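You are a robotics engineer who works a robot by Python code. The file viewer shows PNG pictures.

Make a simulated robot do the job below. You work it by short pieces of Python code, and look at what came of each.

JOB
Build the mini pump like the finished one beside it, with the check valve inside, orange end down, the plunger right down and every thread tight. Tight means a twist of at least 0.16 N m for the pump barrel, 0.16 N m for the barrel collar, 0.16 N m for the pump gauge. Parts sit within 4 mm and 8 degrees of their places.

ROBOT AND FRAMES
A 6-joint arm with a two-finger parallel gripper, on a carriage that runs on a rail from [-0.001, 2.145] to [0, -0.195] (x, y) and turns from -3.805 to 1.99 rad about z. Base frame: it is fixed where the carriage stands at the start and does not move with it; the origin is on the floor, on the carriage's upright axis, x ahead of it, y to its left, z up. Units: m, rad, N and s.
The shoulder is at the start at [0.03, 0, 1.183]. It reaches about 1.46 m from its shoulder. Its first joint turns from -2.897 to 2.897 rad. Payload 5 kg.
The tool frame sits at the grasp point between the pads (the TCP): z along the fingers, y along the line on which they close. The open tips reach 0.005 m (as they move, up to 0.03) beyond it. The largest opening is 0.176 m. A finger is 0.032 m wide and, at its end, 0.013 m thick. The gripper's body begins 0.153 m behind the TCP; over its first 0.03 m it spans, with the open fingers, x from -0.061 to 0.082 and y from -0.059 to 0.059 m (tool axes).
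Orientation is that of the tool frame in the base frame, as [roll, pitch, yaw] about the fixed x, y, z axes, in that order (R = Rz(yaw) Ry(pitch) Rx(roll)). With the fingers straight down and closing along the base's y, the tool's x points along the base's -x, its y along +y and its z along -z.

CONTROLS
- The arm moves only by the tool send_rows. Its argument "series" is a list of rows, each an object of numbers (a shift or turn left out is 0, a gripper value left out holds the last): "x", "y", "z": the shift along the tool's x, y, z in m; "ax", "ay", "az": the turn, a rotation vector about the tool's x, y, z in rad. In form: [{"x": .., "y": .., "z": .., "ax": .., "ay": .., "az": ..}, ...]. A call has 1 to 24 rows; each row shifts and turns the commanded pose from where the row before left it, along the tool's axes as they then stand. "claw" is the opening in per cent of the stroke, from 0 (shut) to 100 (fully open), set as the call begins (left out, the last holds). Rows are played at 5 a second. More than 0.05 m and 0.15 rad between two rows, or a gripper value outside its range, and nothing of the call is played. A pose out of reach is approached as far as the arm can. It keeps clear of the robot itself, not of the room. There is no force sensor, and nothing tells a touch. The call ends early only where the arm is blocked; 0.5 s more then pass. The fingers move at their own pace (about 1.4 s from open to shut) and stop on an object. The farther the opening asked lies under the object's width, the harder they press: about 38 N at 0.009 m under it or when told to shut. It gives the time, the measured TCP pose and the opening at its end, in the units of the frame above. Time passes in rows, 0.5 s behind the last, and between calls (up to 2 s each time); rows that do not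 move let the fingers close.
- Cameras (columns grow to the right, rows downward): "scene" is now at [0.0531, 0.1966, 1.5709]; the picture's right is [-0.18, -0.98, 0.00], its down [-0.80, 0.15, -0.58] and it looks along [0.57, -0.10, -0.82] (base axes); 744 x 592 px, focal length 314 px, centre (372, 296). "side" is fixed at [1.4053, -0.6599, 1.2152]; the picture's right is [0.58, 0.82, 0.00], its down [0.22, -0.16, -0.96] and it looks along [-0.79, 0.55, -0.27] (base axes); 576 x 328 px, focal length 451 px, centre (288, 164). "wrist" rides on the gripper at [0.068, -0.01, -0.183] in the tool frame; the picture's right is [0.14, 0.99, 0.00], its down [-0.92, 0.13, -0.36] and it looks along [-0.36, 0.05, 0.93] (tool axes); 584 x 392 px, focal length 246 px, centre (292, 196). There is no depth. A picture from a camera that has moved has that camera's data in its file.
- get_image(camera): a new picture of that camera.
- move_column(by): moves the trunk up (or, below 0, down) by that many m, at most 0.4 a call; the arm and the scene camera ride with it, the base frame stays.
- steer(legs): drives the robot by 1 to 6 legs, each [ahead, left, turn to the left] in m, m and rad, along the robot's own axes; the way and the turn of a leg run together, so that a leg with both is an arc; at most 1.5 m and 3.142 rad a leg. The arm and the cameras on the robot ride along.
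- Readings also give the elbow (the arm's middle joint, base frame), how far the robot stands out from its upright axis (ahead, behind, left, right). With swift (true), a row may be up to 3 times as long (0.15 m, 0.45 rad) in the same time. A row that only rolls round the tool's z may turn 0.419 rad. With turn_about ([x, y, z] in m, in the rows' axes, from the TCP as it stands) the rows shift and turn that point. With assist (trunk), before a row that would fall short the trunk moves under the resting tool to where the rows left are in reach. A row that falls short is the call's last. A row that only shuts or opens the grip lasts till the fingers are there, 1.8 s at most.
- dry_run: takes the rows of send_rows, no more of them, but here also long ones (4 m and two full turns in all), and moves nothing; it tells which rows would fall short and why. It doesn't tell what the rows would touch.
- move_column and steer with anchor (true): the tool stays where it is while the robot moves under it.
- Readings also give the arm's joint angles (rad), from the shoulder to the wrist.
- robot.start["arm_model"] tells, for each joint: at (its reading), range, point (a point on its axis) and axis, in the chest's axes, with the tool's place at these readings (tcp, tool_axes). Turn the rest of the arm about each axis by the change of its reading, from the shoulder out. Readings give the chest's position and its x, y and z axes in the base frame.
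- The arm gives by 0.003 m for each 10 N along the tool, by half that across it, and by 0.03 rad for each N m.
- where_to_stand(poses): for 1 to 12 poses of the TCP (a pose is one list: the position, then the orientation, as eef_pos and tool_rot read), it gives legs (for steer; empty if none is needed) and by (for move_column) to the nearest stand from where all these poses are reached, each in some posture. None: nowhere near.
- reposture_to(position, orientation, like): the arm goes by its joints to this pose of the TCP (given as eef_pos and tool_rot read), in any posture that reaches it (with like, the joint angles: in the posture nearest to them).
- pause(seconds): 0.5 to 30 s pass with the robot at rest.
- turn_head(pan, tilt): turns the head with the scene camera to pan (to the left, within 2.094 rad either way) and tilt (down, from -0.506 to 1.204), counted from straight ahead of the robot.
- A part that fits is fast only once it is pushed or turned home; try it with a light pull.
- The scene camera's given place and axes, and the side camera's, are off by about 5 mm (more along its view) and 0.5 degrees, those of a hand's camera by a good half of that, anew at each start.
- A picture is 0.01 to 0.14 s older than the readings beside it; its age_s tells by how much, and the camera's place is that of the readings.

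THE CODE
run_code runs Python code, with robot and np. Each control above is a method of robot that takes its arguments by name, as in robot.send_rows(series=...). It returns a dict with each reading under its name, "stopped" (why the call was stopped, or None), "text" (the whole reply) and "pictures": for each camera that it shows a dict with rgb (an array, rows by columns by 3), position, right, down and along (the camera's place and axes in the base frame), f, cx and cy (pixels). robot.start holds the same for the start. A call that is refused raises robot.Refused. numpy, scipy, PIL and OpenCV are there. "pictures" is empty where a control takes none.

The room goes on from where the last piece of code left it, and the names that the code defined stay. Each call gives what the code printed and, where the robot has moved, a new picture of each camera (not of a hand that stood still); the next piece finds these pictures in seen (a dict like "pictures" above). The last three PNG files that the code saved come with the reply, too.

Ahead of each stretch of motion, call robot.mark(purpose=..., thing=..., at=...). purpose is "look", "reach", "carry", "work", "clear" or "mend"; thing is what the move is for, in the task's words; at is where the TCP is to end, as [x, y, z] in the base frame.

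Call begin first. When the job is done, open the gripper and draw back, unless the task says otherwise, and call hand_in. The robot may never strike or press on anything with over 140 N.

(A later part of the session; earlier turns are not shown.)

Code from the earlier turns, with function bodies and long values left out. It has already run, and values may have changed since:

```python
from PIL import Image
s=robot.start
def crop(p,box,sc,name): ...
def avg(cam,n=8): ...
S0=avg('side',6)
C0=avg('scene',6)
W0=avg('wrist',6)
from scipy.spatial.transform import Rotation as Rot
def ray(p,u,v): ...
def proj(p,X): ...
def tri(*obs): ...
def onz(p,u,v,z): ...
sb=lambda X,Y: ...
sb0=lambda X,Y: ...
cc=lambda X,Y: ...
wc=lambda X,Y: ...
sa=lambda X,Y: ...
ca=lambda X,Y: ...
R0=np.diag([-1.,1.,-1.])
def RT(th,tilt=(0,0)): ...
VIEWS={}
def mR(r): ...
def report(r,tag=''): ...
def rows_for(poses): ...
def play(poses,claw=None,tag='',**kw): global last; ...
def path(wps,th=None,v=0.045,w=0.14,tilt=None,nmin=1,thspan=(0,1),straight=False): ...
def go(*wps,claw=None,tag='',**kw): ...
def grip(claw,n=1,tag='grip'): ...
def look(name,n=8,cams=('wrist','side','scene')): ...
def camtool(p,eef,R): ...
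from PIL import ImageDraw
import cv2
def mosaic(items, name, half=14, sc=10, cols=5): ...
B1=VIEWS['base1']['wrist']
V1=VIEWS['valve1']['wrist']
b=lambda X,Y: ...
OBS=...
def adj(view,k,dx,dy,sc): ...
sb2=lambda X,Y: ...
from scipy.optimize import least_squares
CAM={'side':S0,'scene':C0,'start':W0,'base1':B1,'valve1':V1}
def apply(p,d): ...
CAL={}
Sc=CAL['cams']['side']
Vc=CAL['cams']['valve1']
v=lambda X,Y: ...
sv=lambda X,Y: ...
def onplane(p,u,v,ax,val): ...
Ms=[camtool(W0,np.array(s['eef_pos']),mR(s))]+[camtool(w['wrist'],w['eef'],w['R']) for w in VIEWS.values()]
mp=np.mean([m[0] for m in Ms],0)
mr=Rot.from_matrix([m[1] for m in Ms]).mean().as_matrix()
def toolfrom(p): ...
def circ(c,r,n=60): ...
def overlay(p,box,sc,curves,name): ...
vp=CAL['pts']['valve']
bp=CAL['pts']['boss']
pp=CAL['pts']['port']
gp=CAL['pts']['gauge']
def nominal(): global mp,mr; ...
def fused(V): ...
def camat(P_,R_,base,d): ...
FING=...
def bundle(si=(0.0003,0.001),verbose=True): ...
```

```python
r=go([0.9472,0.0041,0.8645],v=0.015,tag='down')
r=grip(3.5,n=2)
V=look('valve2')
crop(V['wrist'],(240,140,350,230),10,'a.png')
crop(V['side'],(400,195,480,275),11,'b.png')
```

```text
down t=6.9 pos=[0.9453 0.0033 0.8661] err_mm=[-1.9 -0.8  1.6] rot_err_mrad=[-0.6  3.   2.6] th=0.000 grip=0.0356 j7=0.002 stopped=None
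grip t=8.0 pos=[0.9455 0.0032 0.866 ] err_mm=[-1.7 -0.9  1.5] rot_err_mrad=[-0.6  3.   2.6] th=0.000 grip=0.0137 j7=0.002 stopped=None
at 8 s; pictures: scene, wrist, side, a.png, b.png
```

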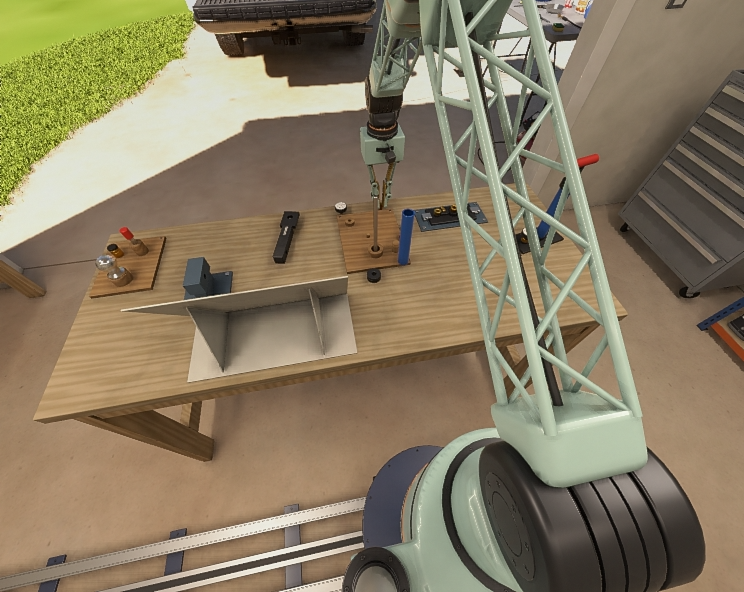

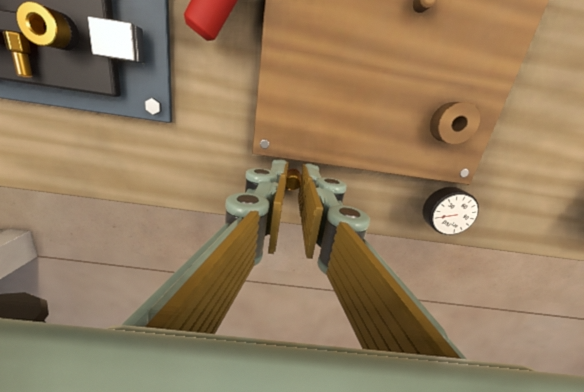

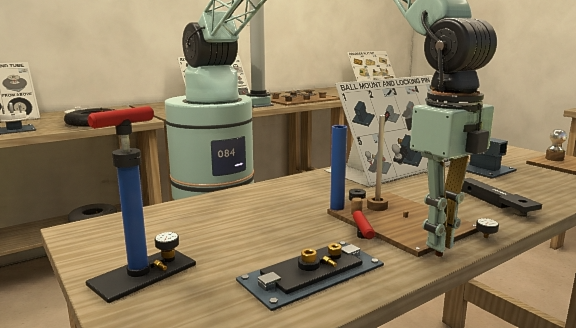

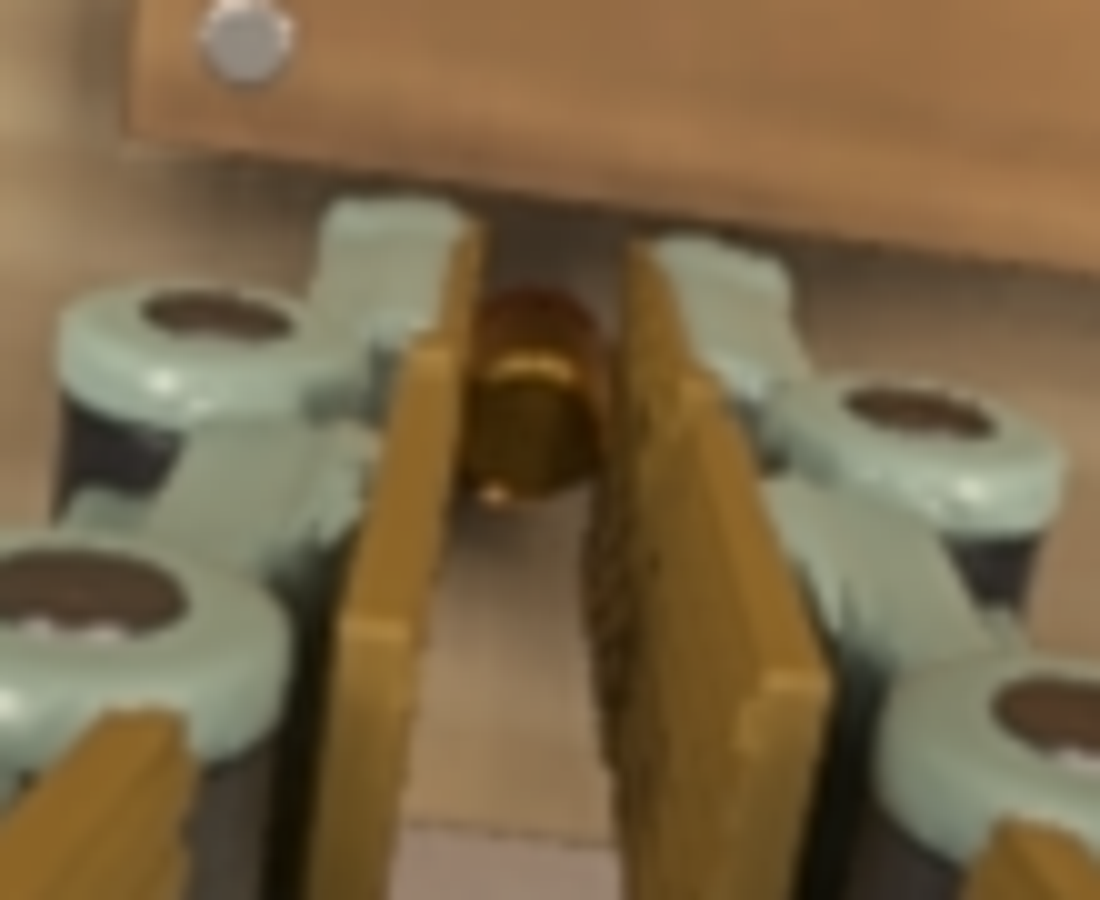

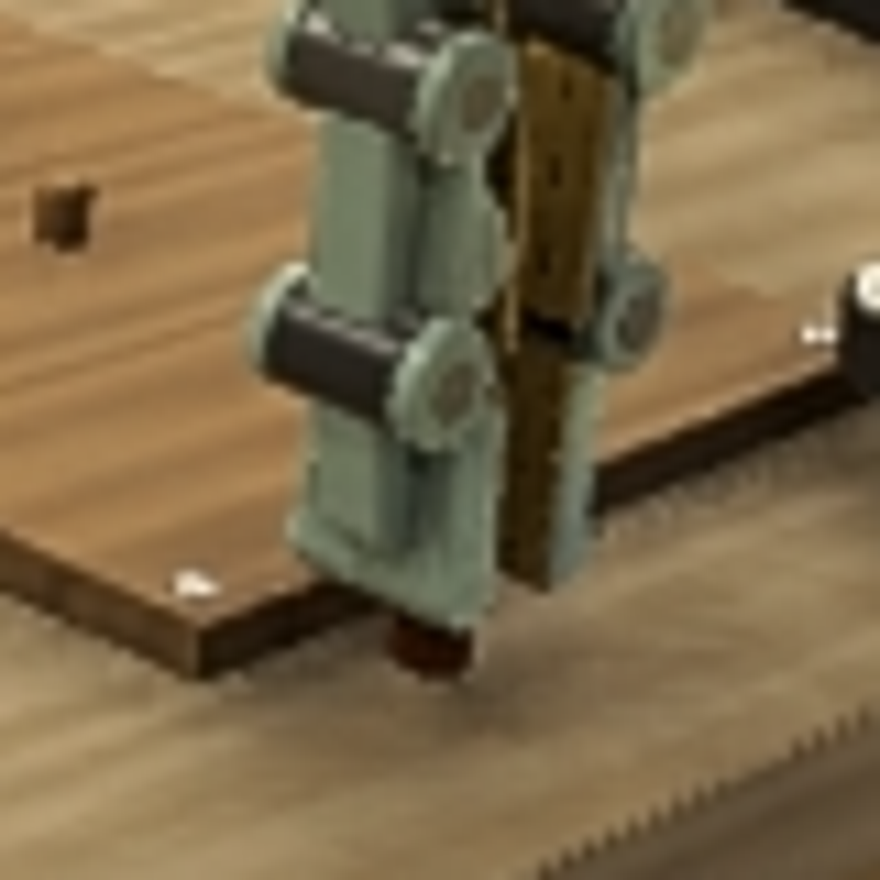

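```python
robot.mark(purpose='carry',thing='check valve',at=[0.859,-0.235,0.895])
r=go([0.944,-0.005,0.905],[0.90,-0.12,0.935],[0.861,-0.228,0.925],[0.8587,-0.2347,0.912],tag='over boss')
V=look('boss1')
Wc=camat(*fused(V),V['wrist'],CAL['wrist']);Sc=apply(V['side'],CAL['side'])
bp=CAL['pts']['boss'];pp=CAL['pts']['port']
print(fused(V)[0])
overlay(Wc,(250,130,380,220),10,[circ(bp,.013,40),circ(bp,.0072,30),circ(pp,.012,40),circ(pp,.005,30)],'a.png')
overlay(Sc,(280,215,350,275),15,[circ(bp,.013,40),circ(bp,.0072,30),circ(bp+[0,0,.005],.0066,30)],'b.png')
```

```text
over boss t=10.3 pos=[ 0.8575 -0.2352  0.9134] err_mm=[-1.2 -0.5  1.4] rot_err_mrad=[1.6 3.  2.6] th=0.000 grip=0.0137 j7=-0.279 stopped=None
[ 0.8579 -0.2344  0.9134]
at 10 s; pictures: scene, wrist, side, a.png, b.png
```

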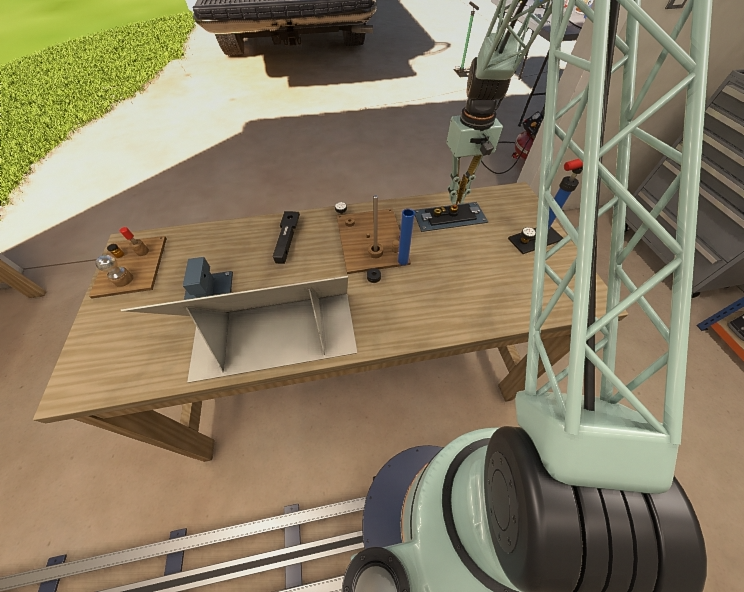

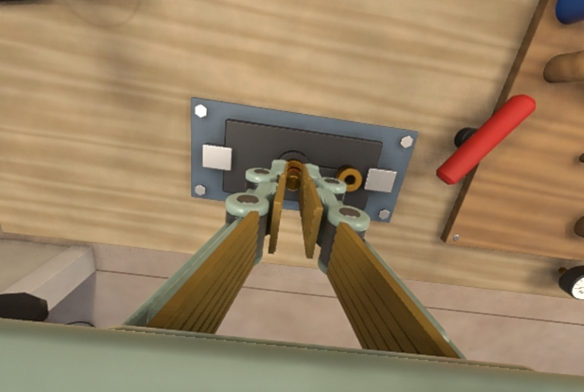

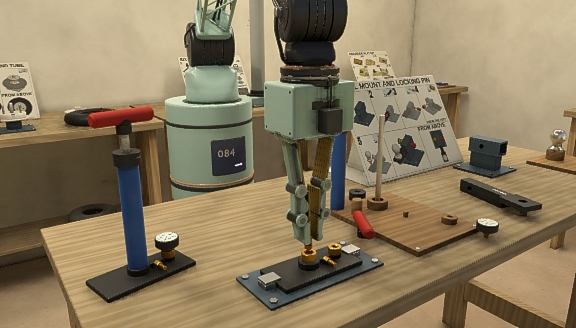

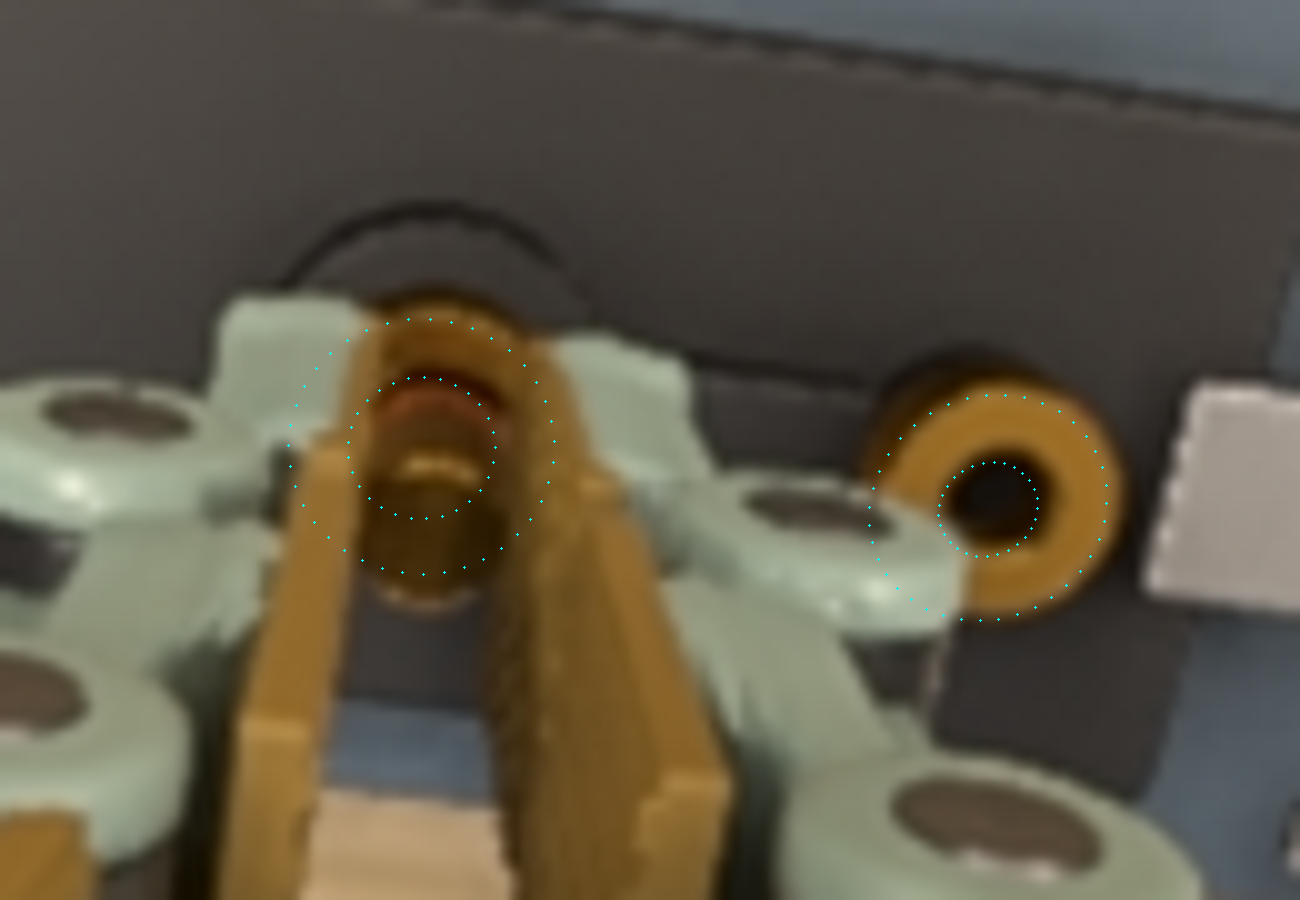

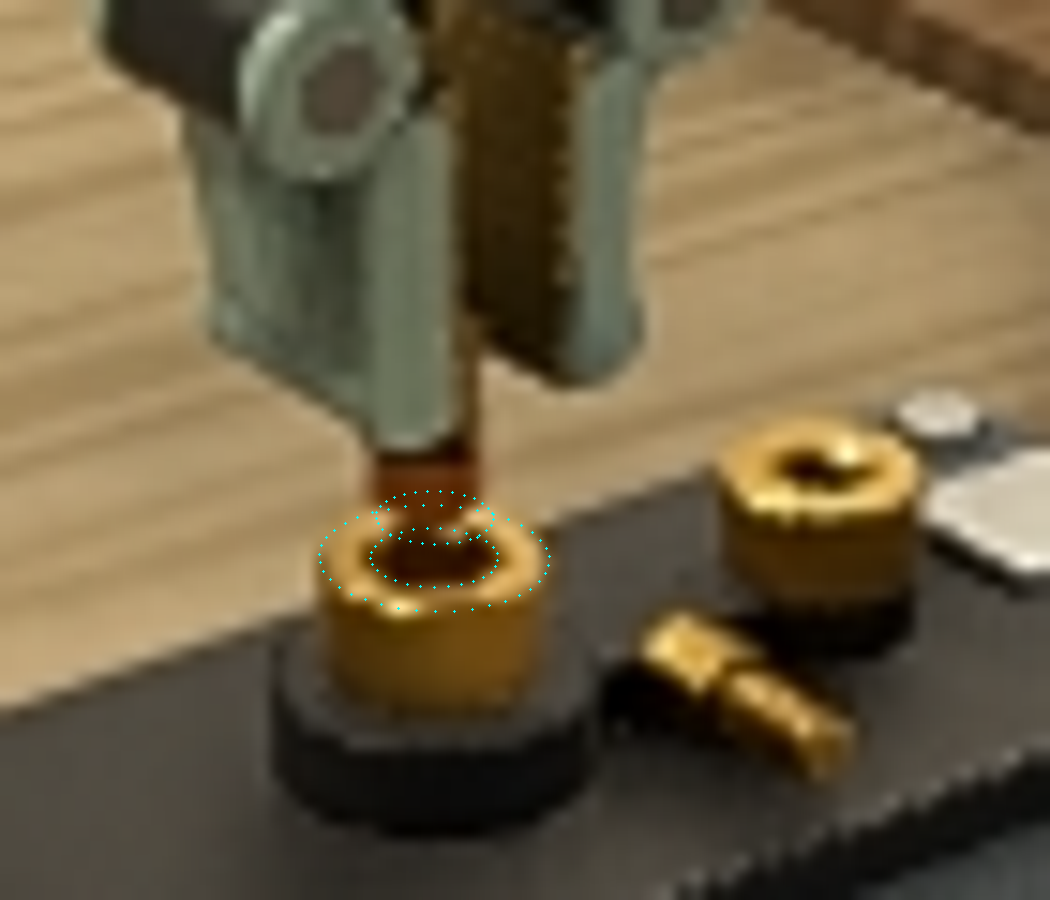

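```python
def blob(p,u,v,rad=10,kind='bright',sc=8):
    A=np.array([[1/sc,0,u-rad-0.5+0.5/sc],[0,1/sc,v-rad-0.5+0.5/sc]]);T=2*rad*sc
    t=cv2.warpAffine(p['rgb'].astype(np.float32),A,(T,T),flags=cv2.INTER_CUBIC|cv2.WARP_INVERSE_MAP,borderMode=cv2.BORDER_REPLICATE)
    g={'bright':t[...,0],'blue':t[...,2],'dark':-t[...,0]}[kind]
    yy,xx=np.mgrid[:T,:T];rr=np.hypot(xx-T/2+.5,yy-T/2+.5)/sc
    hi=np.median(g[rr<1.5]);lo=np.median(g[(rr>rad-2.5)&(rr<rad)])
    if hi-lo<15:return None
    n,lab=cv2.connectedComponents((g>(hi+lo)/2).astype(np.uint8));m=lab==lab[T//2,T//2]
    if lab[T//2,T//2]==0 or m[0].any() or m[-1].any() or m[:,0].any() or m[:,-1].any():return None
    return (u-rad+(xx[m].mean()+.5)/sc,v-rad+(yy[m].mean()+.5)/sc)
KIND={'bolt1':('bright',10),'bolt2':('bright',10),'bolt3':('bright',10),'bolt4':('bright',10),'screwA':('blue',8),'screwB':('blue',8),'gholder':('dark',13),'port':('dark',9)}
def autoobs(name,keys=None,show='c.png'):
    V=VIEWS[name];c=camat(*fused(V),V['wrist'],CAL['wrist']);o={}
    for k in keys or KIND:
        u,v_=proj(c,CAL['pts'][k])
        if not(8<u<576 and 8<v_<320):continue
        q=blob(V['wrist'],u,v_,KIND[k][1],KIND[k][0])
        if q and np.hypot(q[0]-u,q[1]-v_)<3.5:o[k]=q
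    if show and o:mosaic([(k,V['wrist'],*q) for k,q in o.items()],show,half=12,sc=8,cols=7)
    return o
OBS['valve2']=autoobs('valve2',show='a.png')
OBS['boss1']=autoobs('boss1',show='b.png')
OBS['boss1']['port']=(250+1001/10,130+497/10)
print(OBS['valve2'],OBS['boss1'])
sol=bundle()
```

```text
{'bolt4': (np.float64(152.31111894463126), np.float64(106.32452174307805)), 'screwA': (np.float64(264.60910860224203), np.float64(143.5181068791701)), 'screwB': (np.float64(464.7699913156872), np.float64(172.789048827729)), 'gholder': (np.float64(459.50288734961407), np.float64(123.68380135069904))} {'bolt1': (np.float64(200.75051973800902), np.float64(110.93499084575475)), 'bolt2': (np.float64(200.01815232536418), np.float64(190.00712416464938)), 'bolt3': (np.float64(406.88276655233085), np.float64(141.7848576109176)), 'bolt4': (np.float64(384.45473357679344), np.float64(214.35404577780287)), 'screwA': (np.float64(456.5417766524298), np.float64(237.05281351804575)), 'port': (350.1, 179.7)}
cost 42.70631114056774 n 118 finger [-0.4874 -0.3052  0.2665]
side [ 0.5  0.4 -2.3  0.2 -2.6  3.5] +- [1.8 2.8 1.6 3.  2.  2.1]
scene [-1.3 -0.4  7.9  3.5 -2.9  5.8] +- [2.7 3.  2.8 2.8 2.4 2.1]
wrist [-2.   1.7  2.3 -3.4  3.7 -2.3] +- [0.4 0.8 2.  1.6 1.7 1.7]
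base1 [-0.5 -0.1 -0.  -0.3  0.3  0.3] [ 0.8687 -0.1901  0.9408] [0.7 4.8 4.1]
valve1 [-0.7  0.1  0.6  0.5  0.5 -0.2] [0.9433 0.0023 0.8972] [-4.3  5.7  1.3]
start [ 0.   0.2  0.1  0.5 -0.3  1.2] [ 0.3799 -0.4536  1.1905] [ 1.2 -0.3  0.1]
valve2 [ 0.3  0.2 -0.3  0.1 -0.3 -0.2] [0.9463 0.0037 0.8655] [0.  2.7 1.6]
boss1 [ 0.9 -0.4 -0.2 -0.5 -0.3 -0.7] [ 0.8585 -0.235   0.9133] [1.2 2.  2. ]
barreltop [ 0.6781 -0.0114  1.0246] {}
bc [ 0.9285 -0.0339  0.8346] {'base1': [0.3, 0.6], 'side': [-0.3, 0.5]}
bolt1 [ 0.8171 -0.3351  0.8313] {}
bolt2 [ 0.9031 -0.335   0.8313] {'start': [0.5, 0.0]}
bolt3 [ 0.8169 -0.1193  0.8322] {}
bolt4 [ 0.9024 -0.1192  0.832 ] {'scene': [0.0, -0.6]}
boss [ 0.8598 -0.2345  0.8634] {}
collar [0.6398 0.0871 0.8437] {}
fc1 [ 0.9147 -0.3464  0.8273] {}
fc2 [ 0.8058 -0.3464  0.8263] {}
fc3 [ 0.9139 -0.1077  0.8268] {}
fc4 [ 0.8053 -0.1076  0.8261] {}
fgauge [ 0.6882 -0.418   0.8764] {}
gauge [0.9524 0.1456 0.8555] {}
gholder [0.8796 0.1249 0.8482] {}
holder [0.7294 0.0648 0.8549] {}
peg [0.8046 0.0748 0.8451] {}
port [ 0.8594 -0.1766  0.8581] {}
rodtop [0.7285 0.0659 1.0482] {}
screwA [ 0.9191 -0.0249  0.8346] {}
screwB [0.9192 0.1547 0.835 ] {}
valve [0.9464 0.004  0.8477] {}
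at 10 s; pictures: a.png, b.png
```

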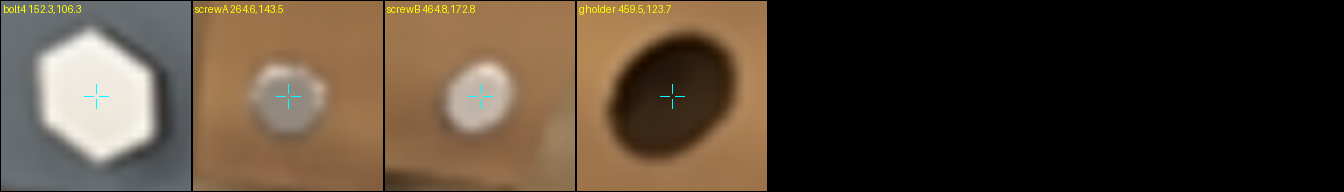

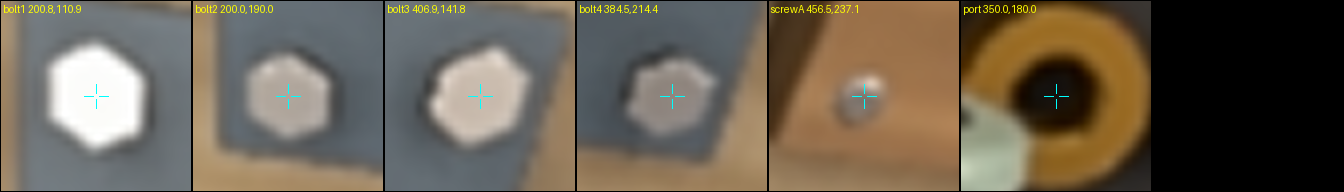

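```python
sol=bundle((0.0006,0.0012))
Wc=CAL['cams']['boss1'];Sc=apply(VIEWS['boss1']['side'],CAL['side']);bp=CAL['pts']['boss'];pp=CAL['pts']['port']
dz=CAL['T']['boss1'][0][2]-CAL['T']['valve2'][0][2];zt=CAL['pts']['valve'][2]+dz
vt=onz(Wc,293.0,183.3,zt);print(vt,bp,onz(CAL['cams']['valve2'],240+530/10,140+428/10,CAL['pts']['valve'][2]))
vb=vt-[0,0,.025]
overlay(Wc,(275,150,315,200),20,[circ(bp,.013,40),circ(vt,.0065,30),circ(vb+[0,0,.005],.0068,30)],'a.png')
overlay(Sc,(295,235,325,265),30,[circ(bp,.013,40),circ(bp,.0075,30),circ(vb,.0065,30),circ(vb+[0,0,.005],.0068,30)],'b.png')
```

```text
cost 33.516980935995065 n 118 finger [-0.2538 -0.2781  0.3024]
side [ 0.4 -0.  -3.  -0.1 -2.7  4.2] +- [1.9 2.8 1.9 3.  2.1 2.3]
scene [-1.5 -0.2  6.4  3.2 -2.6  5.1] +- [2.7 3.  3.1 2.9 2.5 2.3]
wrist [-2.   1.7  2.1 -3.5  3.4 -2.7] +- [0.5 0.8 2.  1.9 2.  2. ]
base1 [-0.6 -0.3  0.  -0.1  0.1  0.3] [ 0.8686 -0.1903  0.9408] [0.9 4.6 4.2]
valve1 [-0.7  0.2  0.7  0.5  0.3 -0.2] [0.9432 0.0024 0.8974] [-4.3  5.5  1.3]
start [ 0.   0.4  0.1  0.2 -0.2  1.1] [ 0.3799 -0.4534  1.1906] [ 0.9 -0.2 -0. ]
valve2 [ 0.3  0.3 -0.5  0.1 -0.2 -0.2] [0.9463 0.0038 0.8653] [0.1 2.8 1.7]
boss1 [ 0.9 -0.6 -0.3 -0.3 -0.1 -0.7] [ 0.8586 -0.2353  0.9132] [1.4 2.2 2. ]
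barreltop [ 0.6779 -0.0113  1.0247] {}
bc [ 0.9284 -0.0339  0.8345] {'base1': [0.3, 0.6]}
bolt1 [ 0.817  -0.3354  0.8315] {}
bolt2 [ 0.903  -0.3353  0.8314] {}
bolt3 [ 0.8167 -0.1194  0.8321] {}
bolt4 [ 0.9024 -0.1194  0.8319] {'scene': [0.1, -0.6]}
boss [ 0.8596 -0.2347  0.8635] {}
collar [0.6394 0.0872 0.8435] {}
fc1 [ 0.9146 -0.3467  0.8274] {}
fc2 [ 0.8056 -0.3467  0.8264] {}
fc3 [ 0.9138 -0.1078  0.8268] {}
fc4 [ 0.805  -0.1078  0.826 ] {}
fgauge [ 0.6879 -0.4183  0.8766] {}
gauge [0.9523 0.146  0.8552] {}
gholder [0.8795 0.1252 0.8479] {}
holder [0.7292 0.0649 0.8547] {}
peg [0.8042 0.075  0.8448] {}
port [ 0.8592 -0.1769  0.8581] {}
rodtop [0.7284 0.0661 1.0482] {}
screwA [ 0.9191 -0.0248  0.8343] {}
screwB [0.9191 0.1551 0.8346] {}
valve [0.9464 0.0041 0.8475] {}
[ 0.859  -0.2353  0.8954] [ 0.8596 -0.2347  0.8635] [0.9462 0.0036 0.8475]
at 10 s; pictures: a.png, b.png
```

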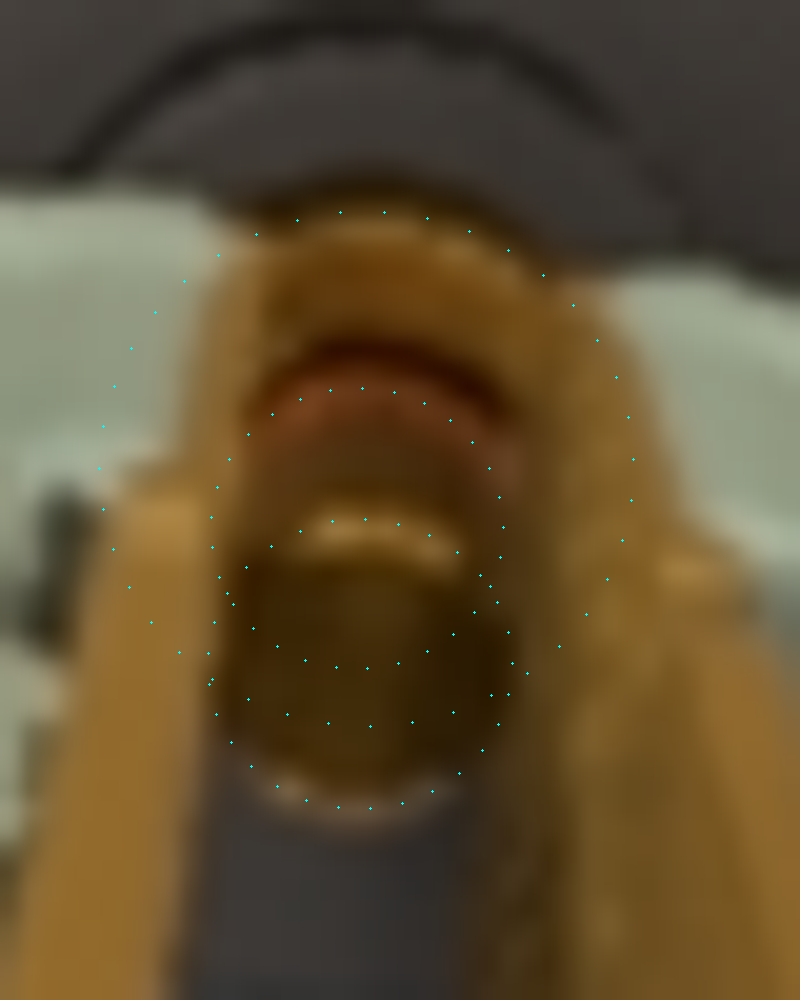

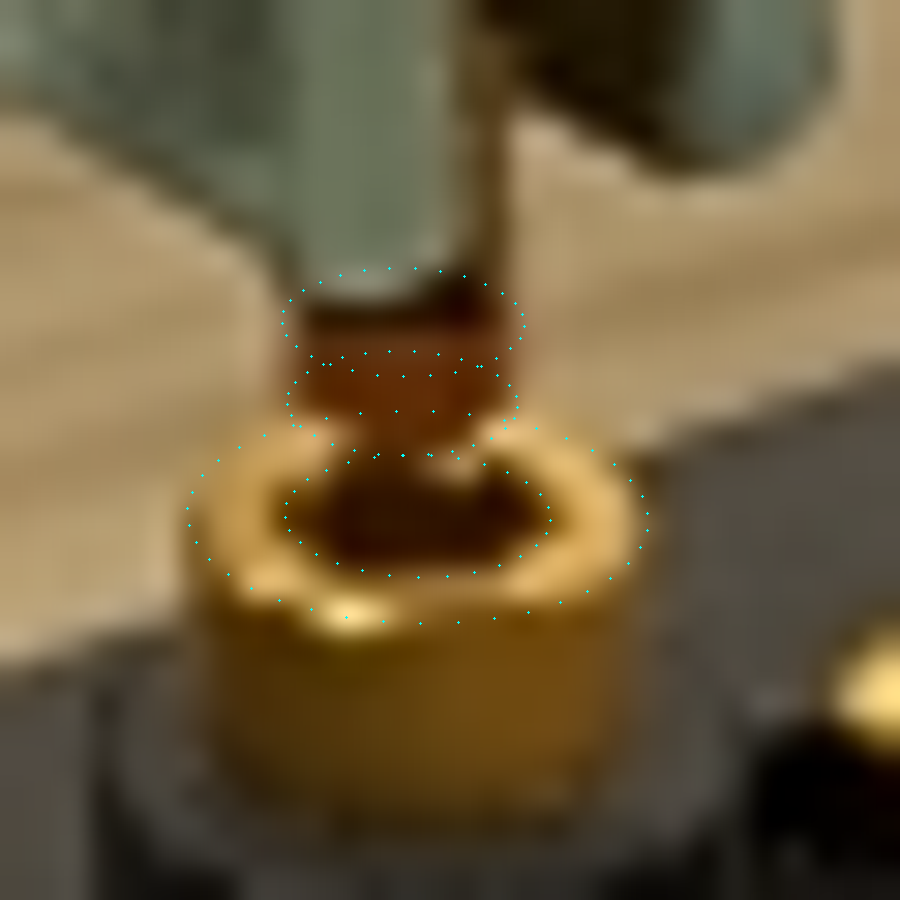

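```python
r=go([0.8593,-0.2342,0.908],[0.8593,-0.2342,0.9005],v=0.004,tag='enter')
V=look('boss2',n=4)
crop(V['wrist'],(260,145,330,205),12,'a.png');crop(V['side'],(285,225,335,275),16,'b.png')
```

```text
enter t=11.4 pos=[ 0.8594 -0.2343  0.9014] err_mm=[ 0.1 -0.1  0.9] rot_err_mrad=[-2.6  1.   2.6] th=0.000 grip=0.0137 j7=-0.274 stopped=None
at 11 s; pictures: scene, wrist, side, a.png, b.png
```

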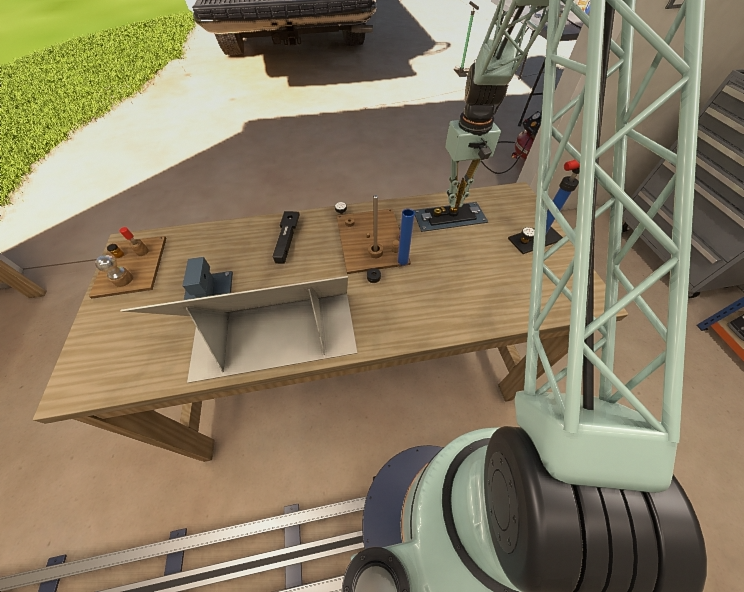

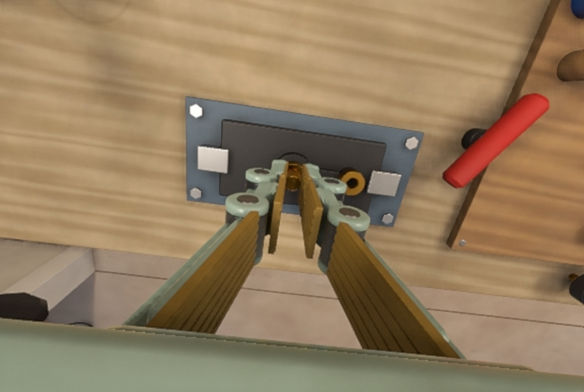

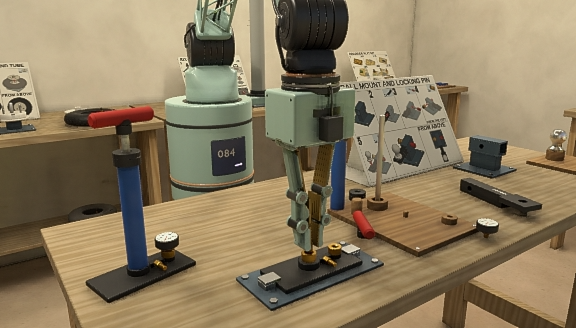

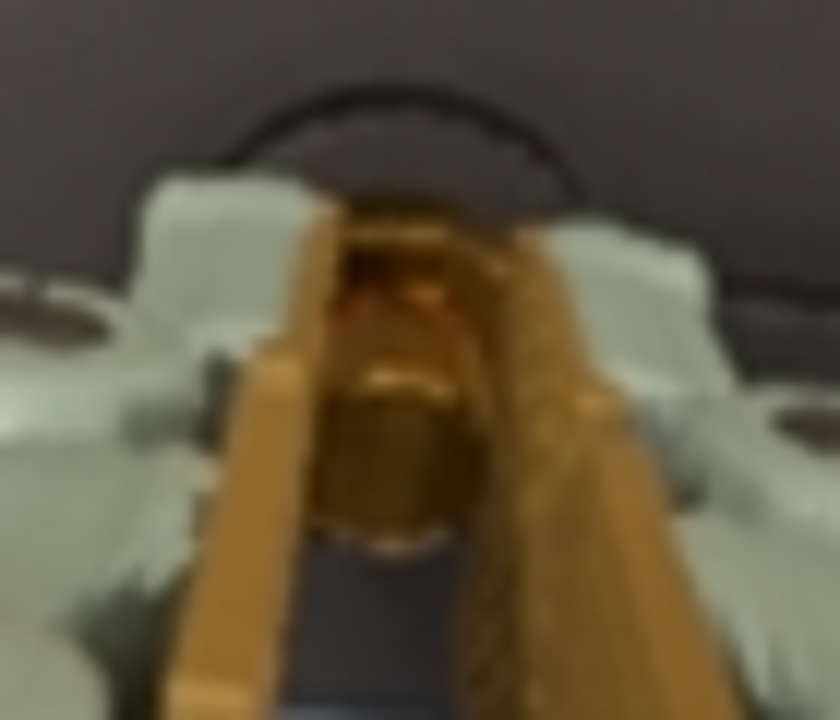

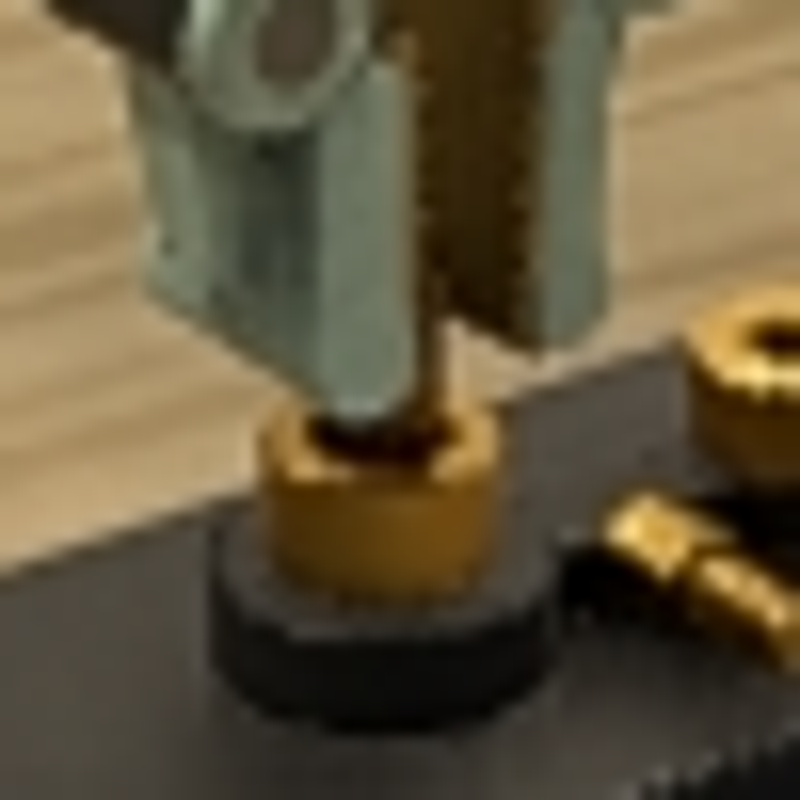

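```python
r=go([0.8593,-0.2342,0.8918],v=0.004,tag='in')
robot.mark(purpose='clear',thing='check valve',at=[0.859,-0.234,0.892])
r=grip(16,n=1,tag='open')
V=look('boss3',n=6)
crop(V['wrist'],(260,145,330,205),12,'a.png');crop(V['side'],(285,225,335,275),16,'b.png')
```

```text
in t=12.5 pos=[ 0.8599 -0.2339  0.8929] err_mm=[0.6 0.3 1.1] rot_err_mrad=[-4.6 -0.   3.6] th=0.000 grip=0.0137 j7=-0.271 stopped=None
open t=13.4 pos=[ 0.8586 -0.2331  0.8919] err_mm=[-0.7  1.1  0.1] rot_err_mrad=[-4.6 -2.   3.6] th=0.000 grip=0.0284 j7=-0.274 stopped=None
at 13 s; pictures: scene, wrist, side, a.png, b.png
```

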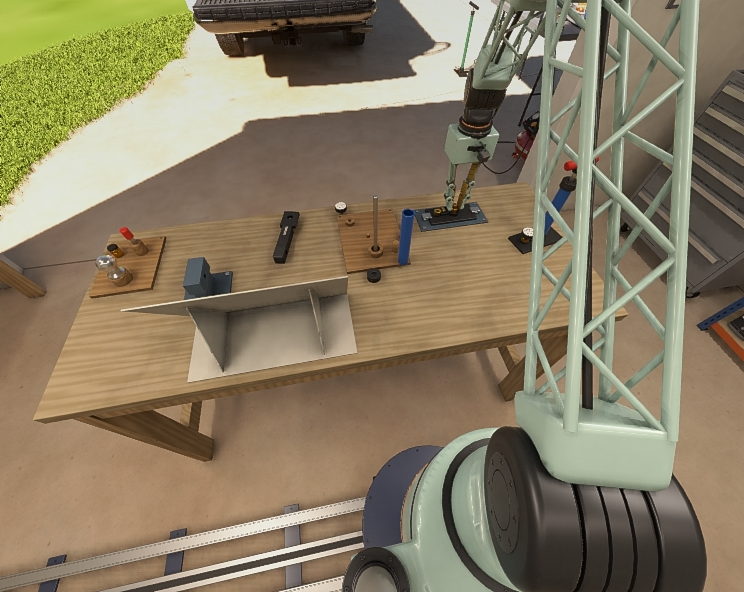

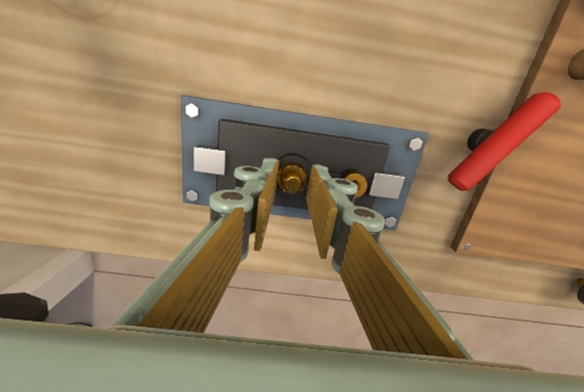

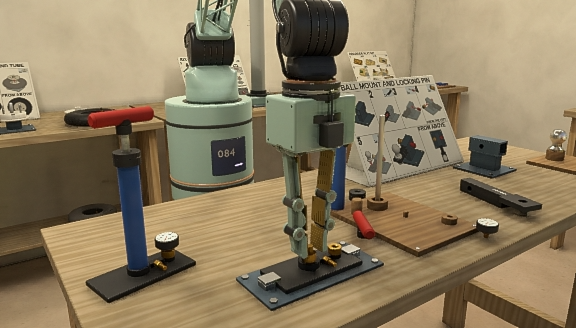

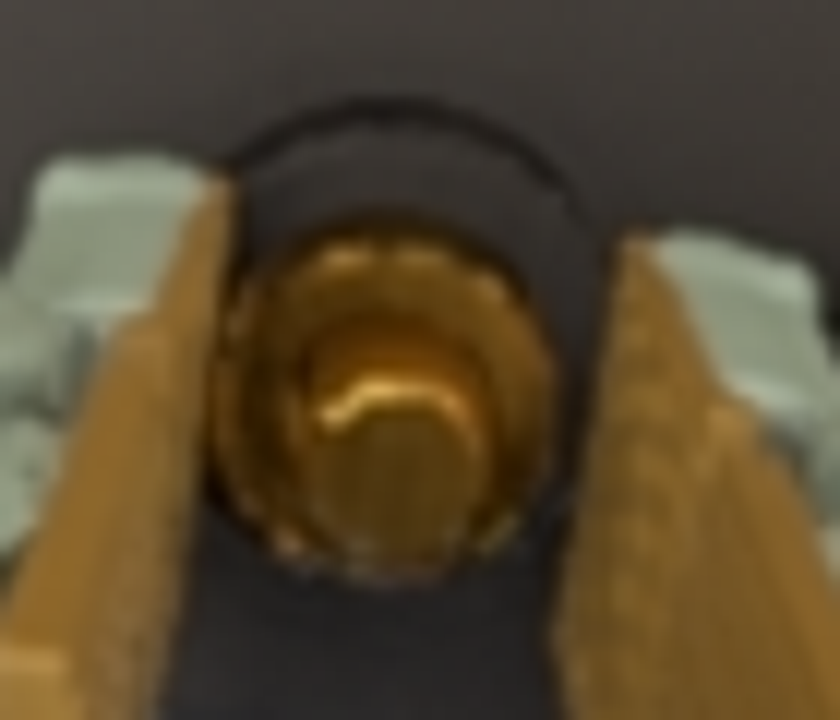

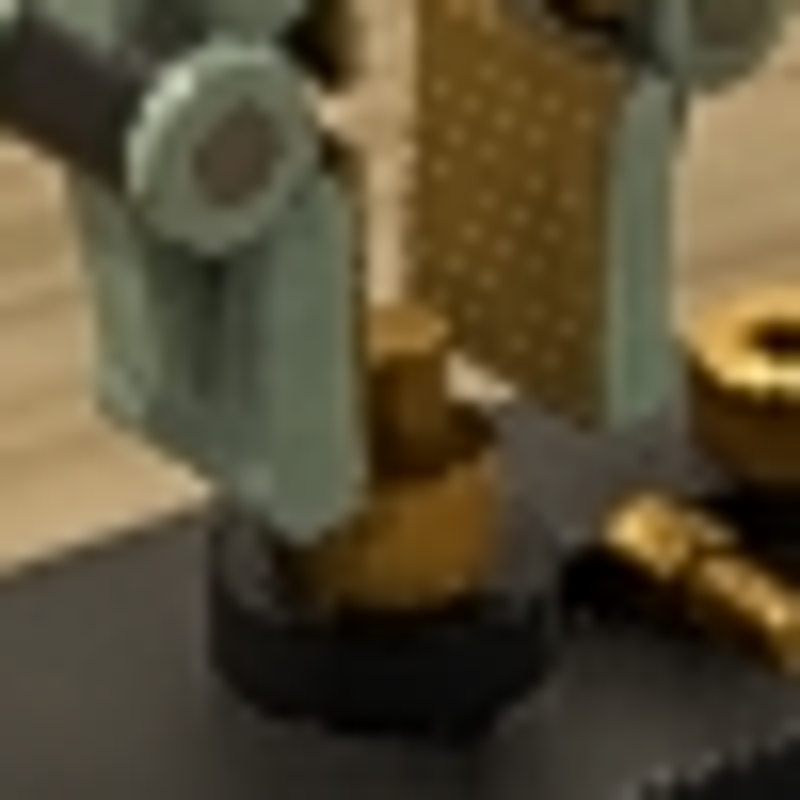

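```python
OBS['boss3']=autoobs('boss3',keys=['bolt1','bolt2','bolt3','screwA'],show=None)
sol=bundle((0.0006,0.0012),verbose=False)
bp=CAL['pts']['boss'];Sc=apply(VIEWS['boss3']['side'],CAL['side']);S0c=CAL['cams']['side']
print(bp,tri((CAL['cams']['boss3'],260+398/12,145+480/12),(Sc,309.4,245.5)))
def gam(p,g=0.5):
    q=dict(p);q['rgb']=(255*(p['rgb']/255.)**g).astype(np.uint8);return q
fl=np.array([bp[0],bp[1],0.8505])
a=overlay(gam(CAL['cams']['base1']),(232,128,276,172),16,[circ(bp,.0075,30),circ(fl,.0075,30),circ(fl,.0185,50)],None)
a2=overlay(gam(CAL['cams']['base1']),(232,128,276,172),16,[],None)
M=Image.new('RGB',(1408,704));M.paste(a,(0,0));M.paste(a2,(704,0));M.save('a.png')
overlay(gam(S0c,0.7),(292,240,326,275),24,[circ(bp,.013,30),circ(fl,.013,30),circ(fl,.0185,50),circ(fl-[0,0,.012],.0185,50)],'b.png')
```

```text
[ 0.8595 -0.2346  0.8635] (array([ 0.8604, -0.234 ,  0.8761]), [array([-0.3249, -0.2886]), array([ 0.2122, -0.0498])])
at 13 s; pictures: a.png, b.png
```

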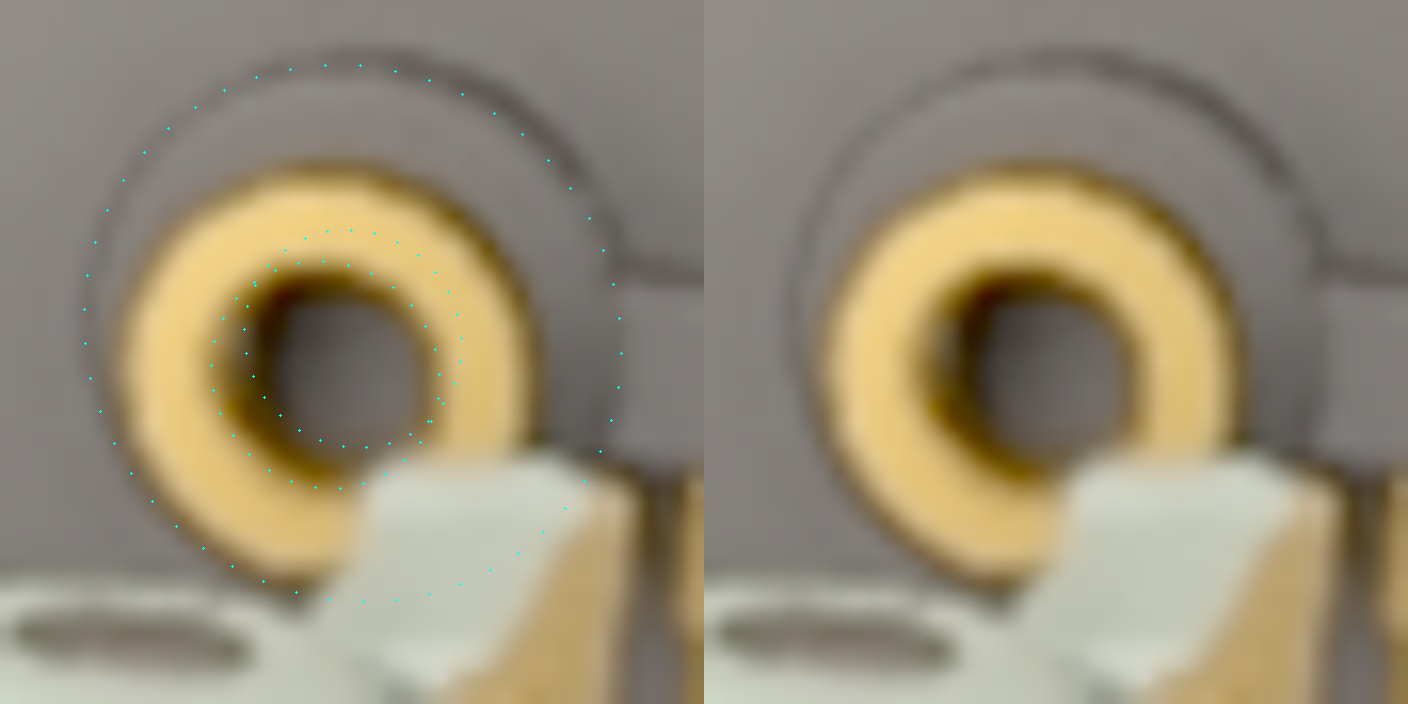

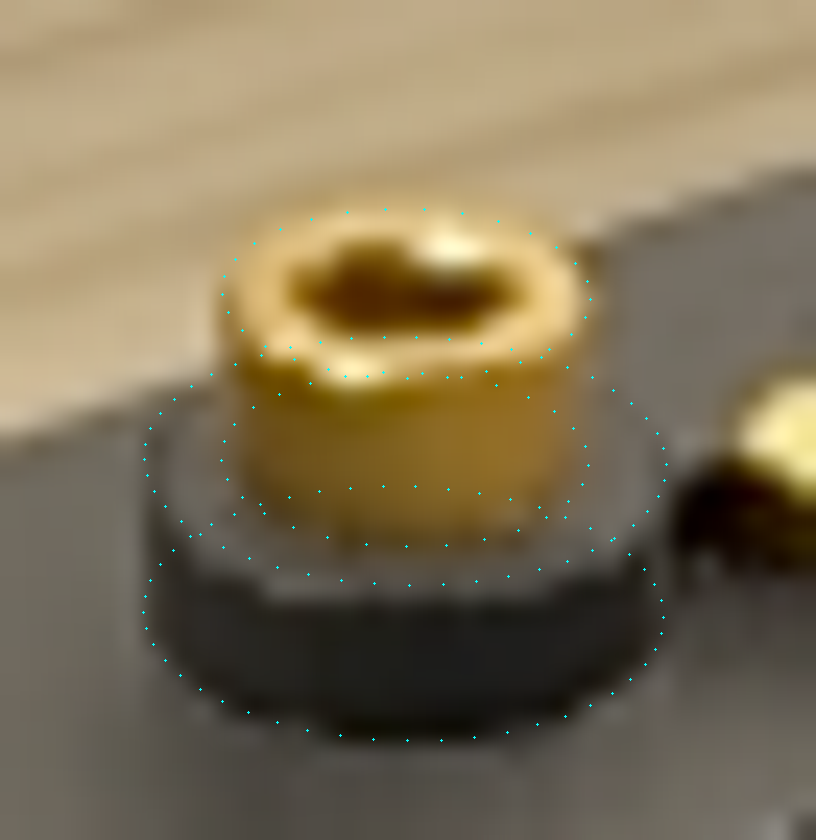

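```python
gp=CAL['pts']['gauge'];print(gp)
robot.mark(purpose='reach',thing='pump gauge',at=[0.952,0.146,0.868])
r=go([0.862,-0.228,0.922],[0.91,-0.03,0.94],[0.950,0.138,0.915],[gp[0],gp[1],0.895],th=-1.45,thspan=(0.08,0.97),claw=33,tag='over gauge')
V=look('gauge1')
o=autoobs('gauge1');print(o)
Wc=camat(*fused(V),V['wrist'],CAL['wrist'])
overlay(Wc,(230,120,360,240),9,[circ(gp,.021,40),gp],'a.png')
```

```text
[0.9523 0.1461 0.8552]
over gauge t=16.9 pos=[0.9523 0.1476 0.8953] err_mm=[-0.   1.5  0.3] rot_err_mrad=[-2.1 -0.4  4.6] th=-1.450 grip=0.0576 j7=-1.292 stopped=None
{'screwB': (np.float64(324.6255504375188), np.float64(178.44701348801902)), 'gholder': (np.float64(372.08716651934077), np.float64(152.99311789528235))}
at 17 s; pictures: scene, wrist, side, c.png, a.png
```

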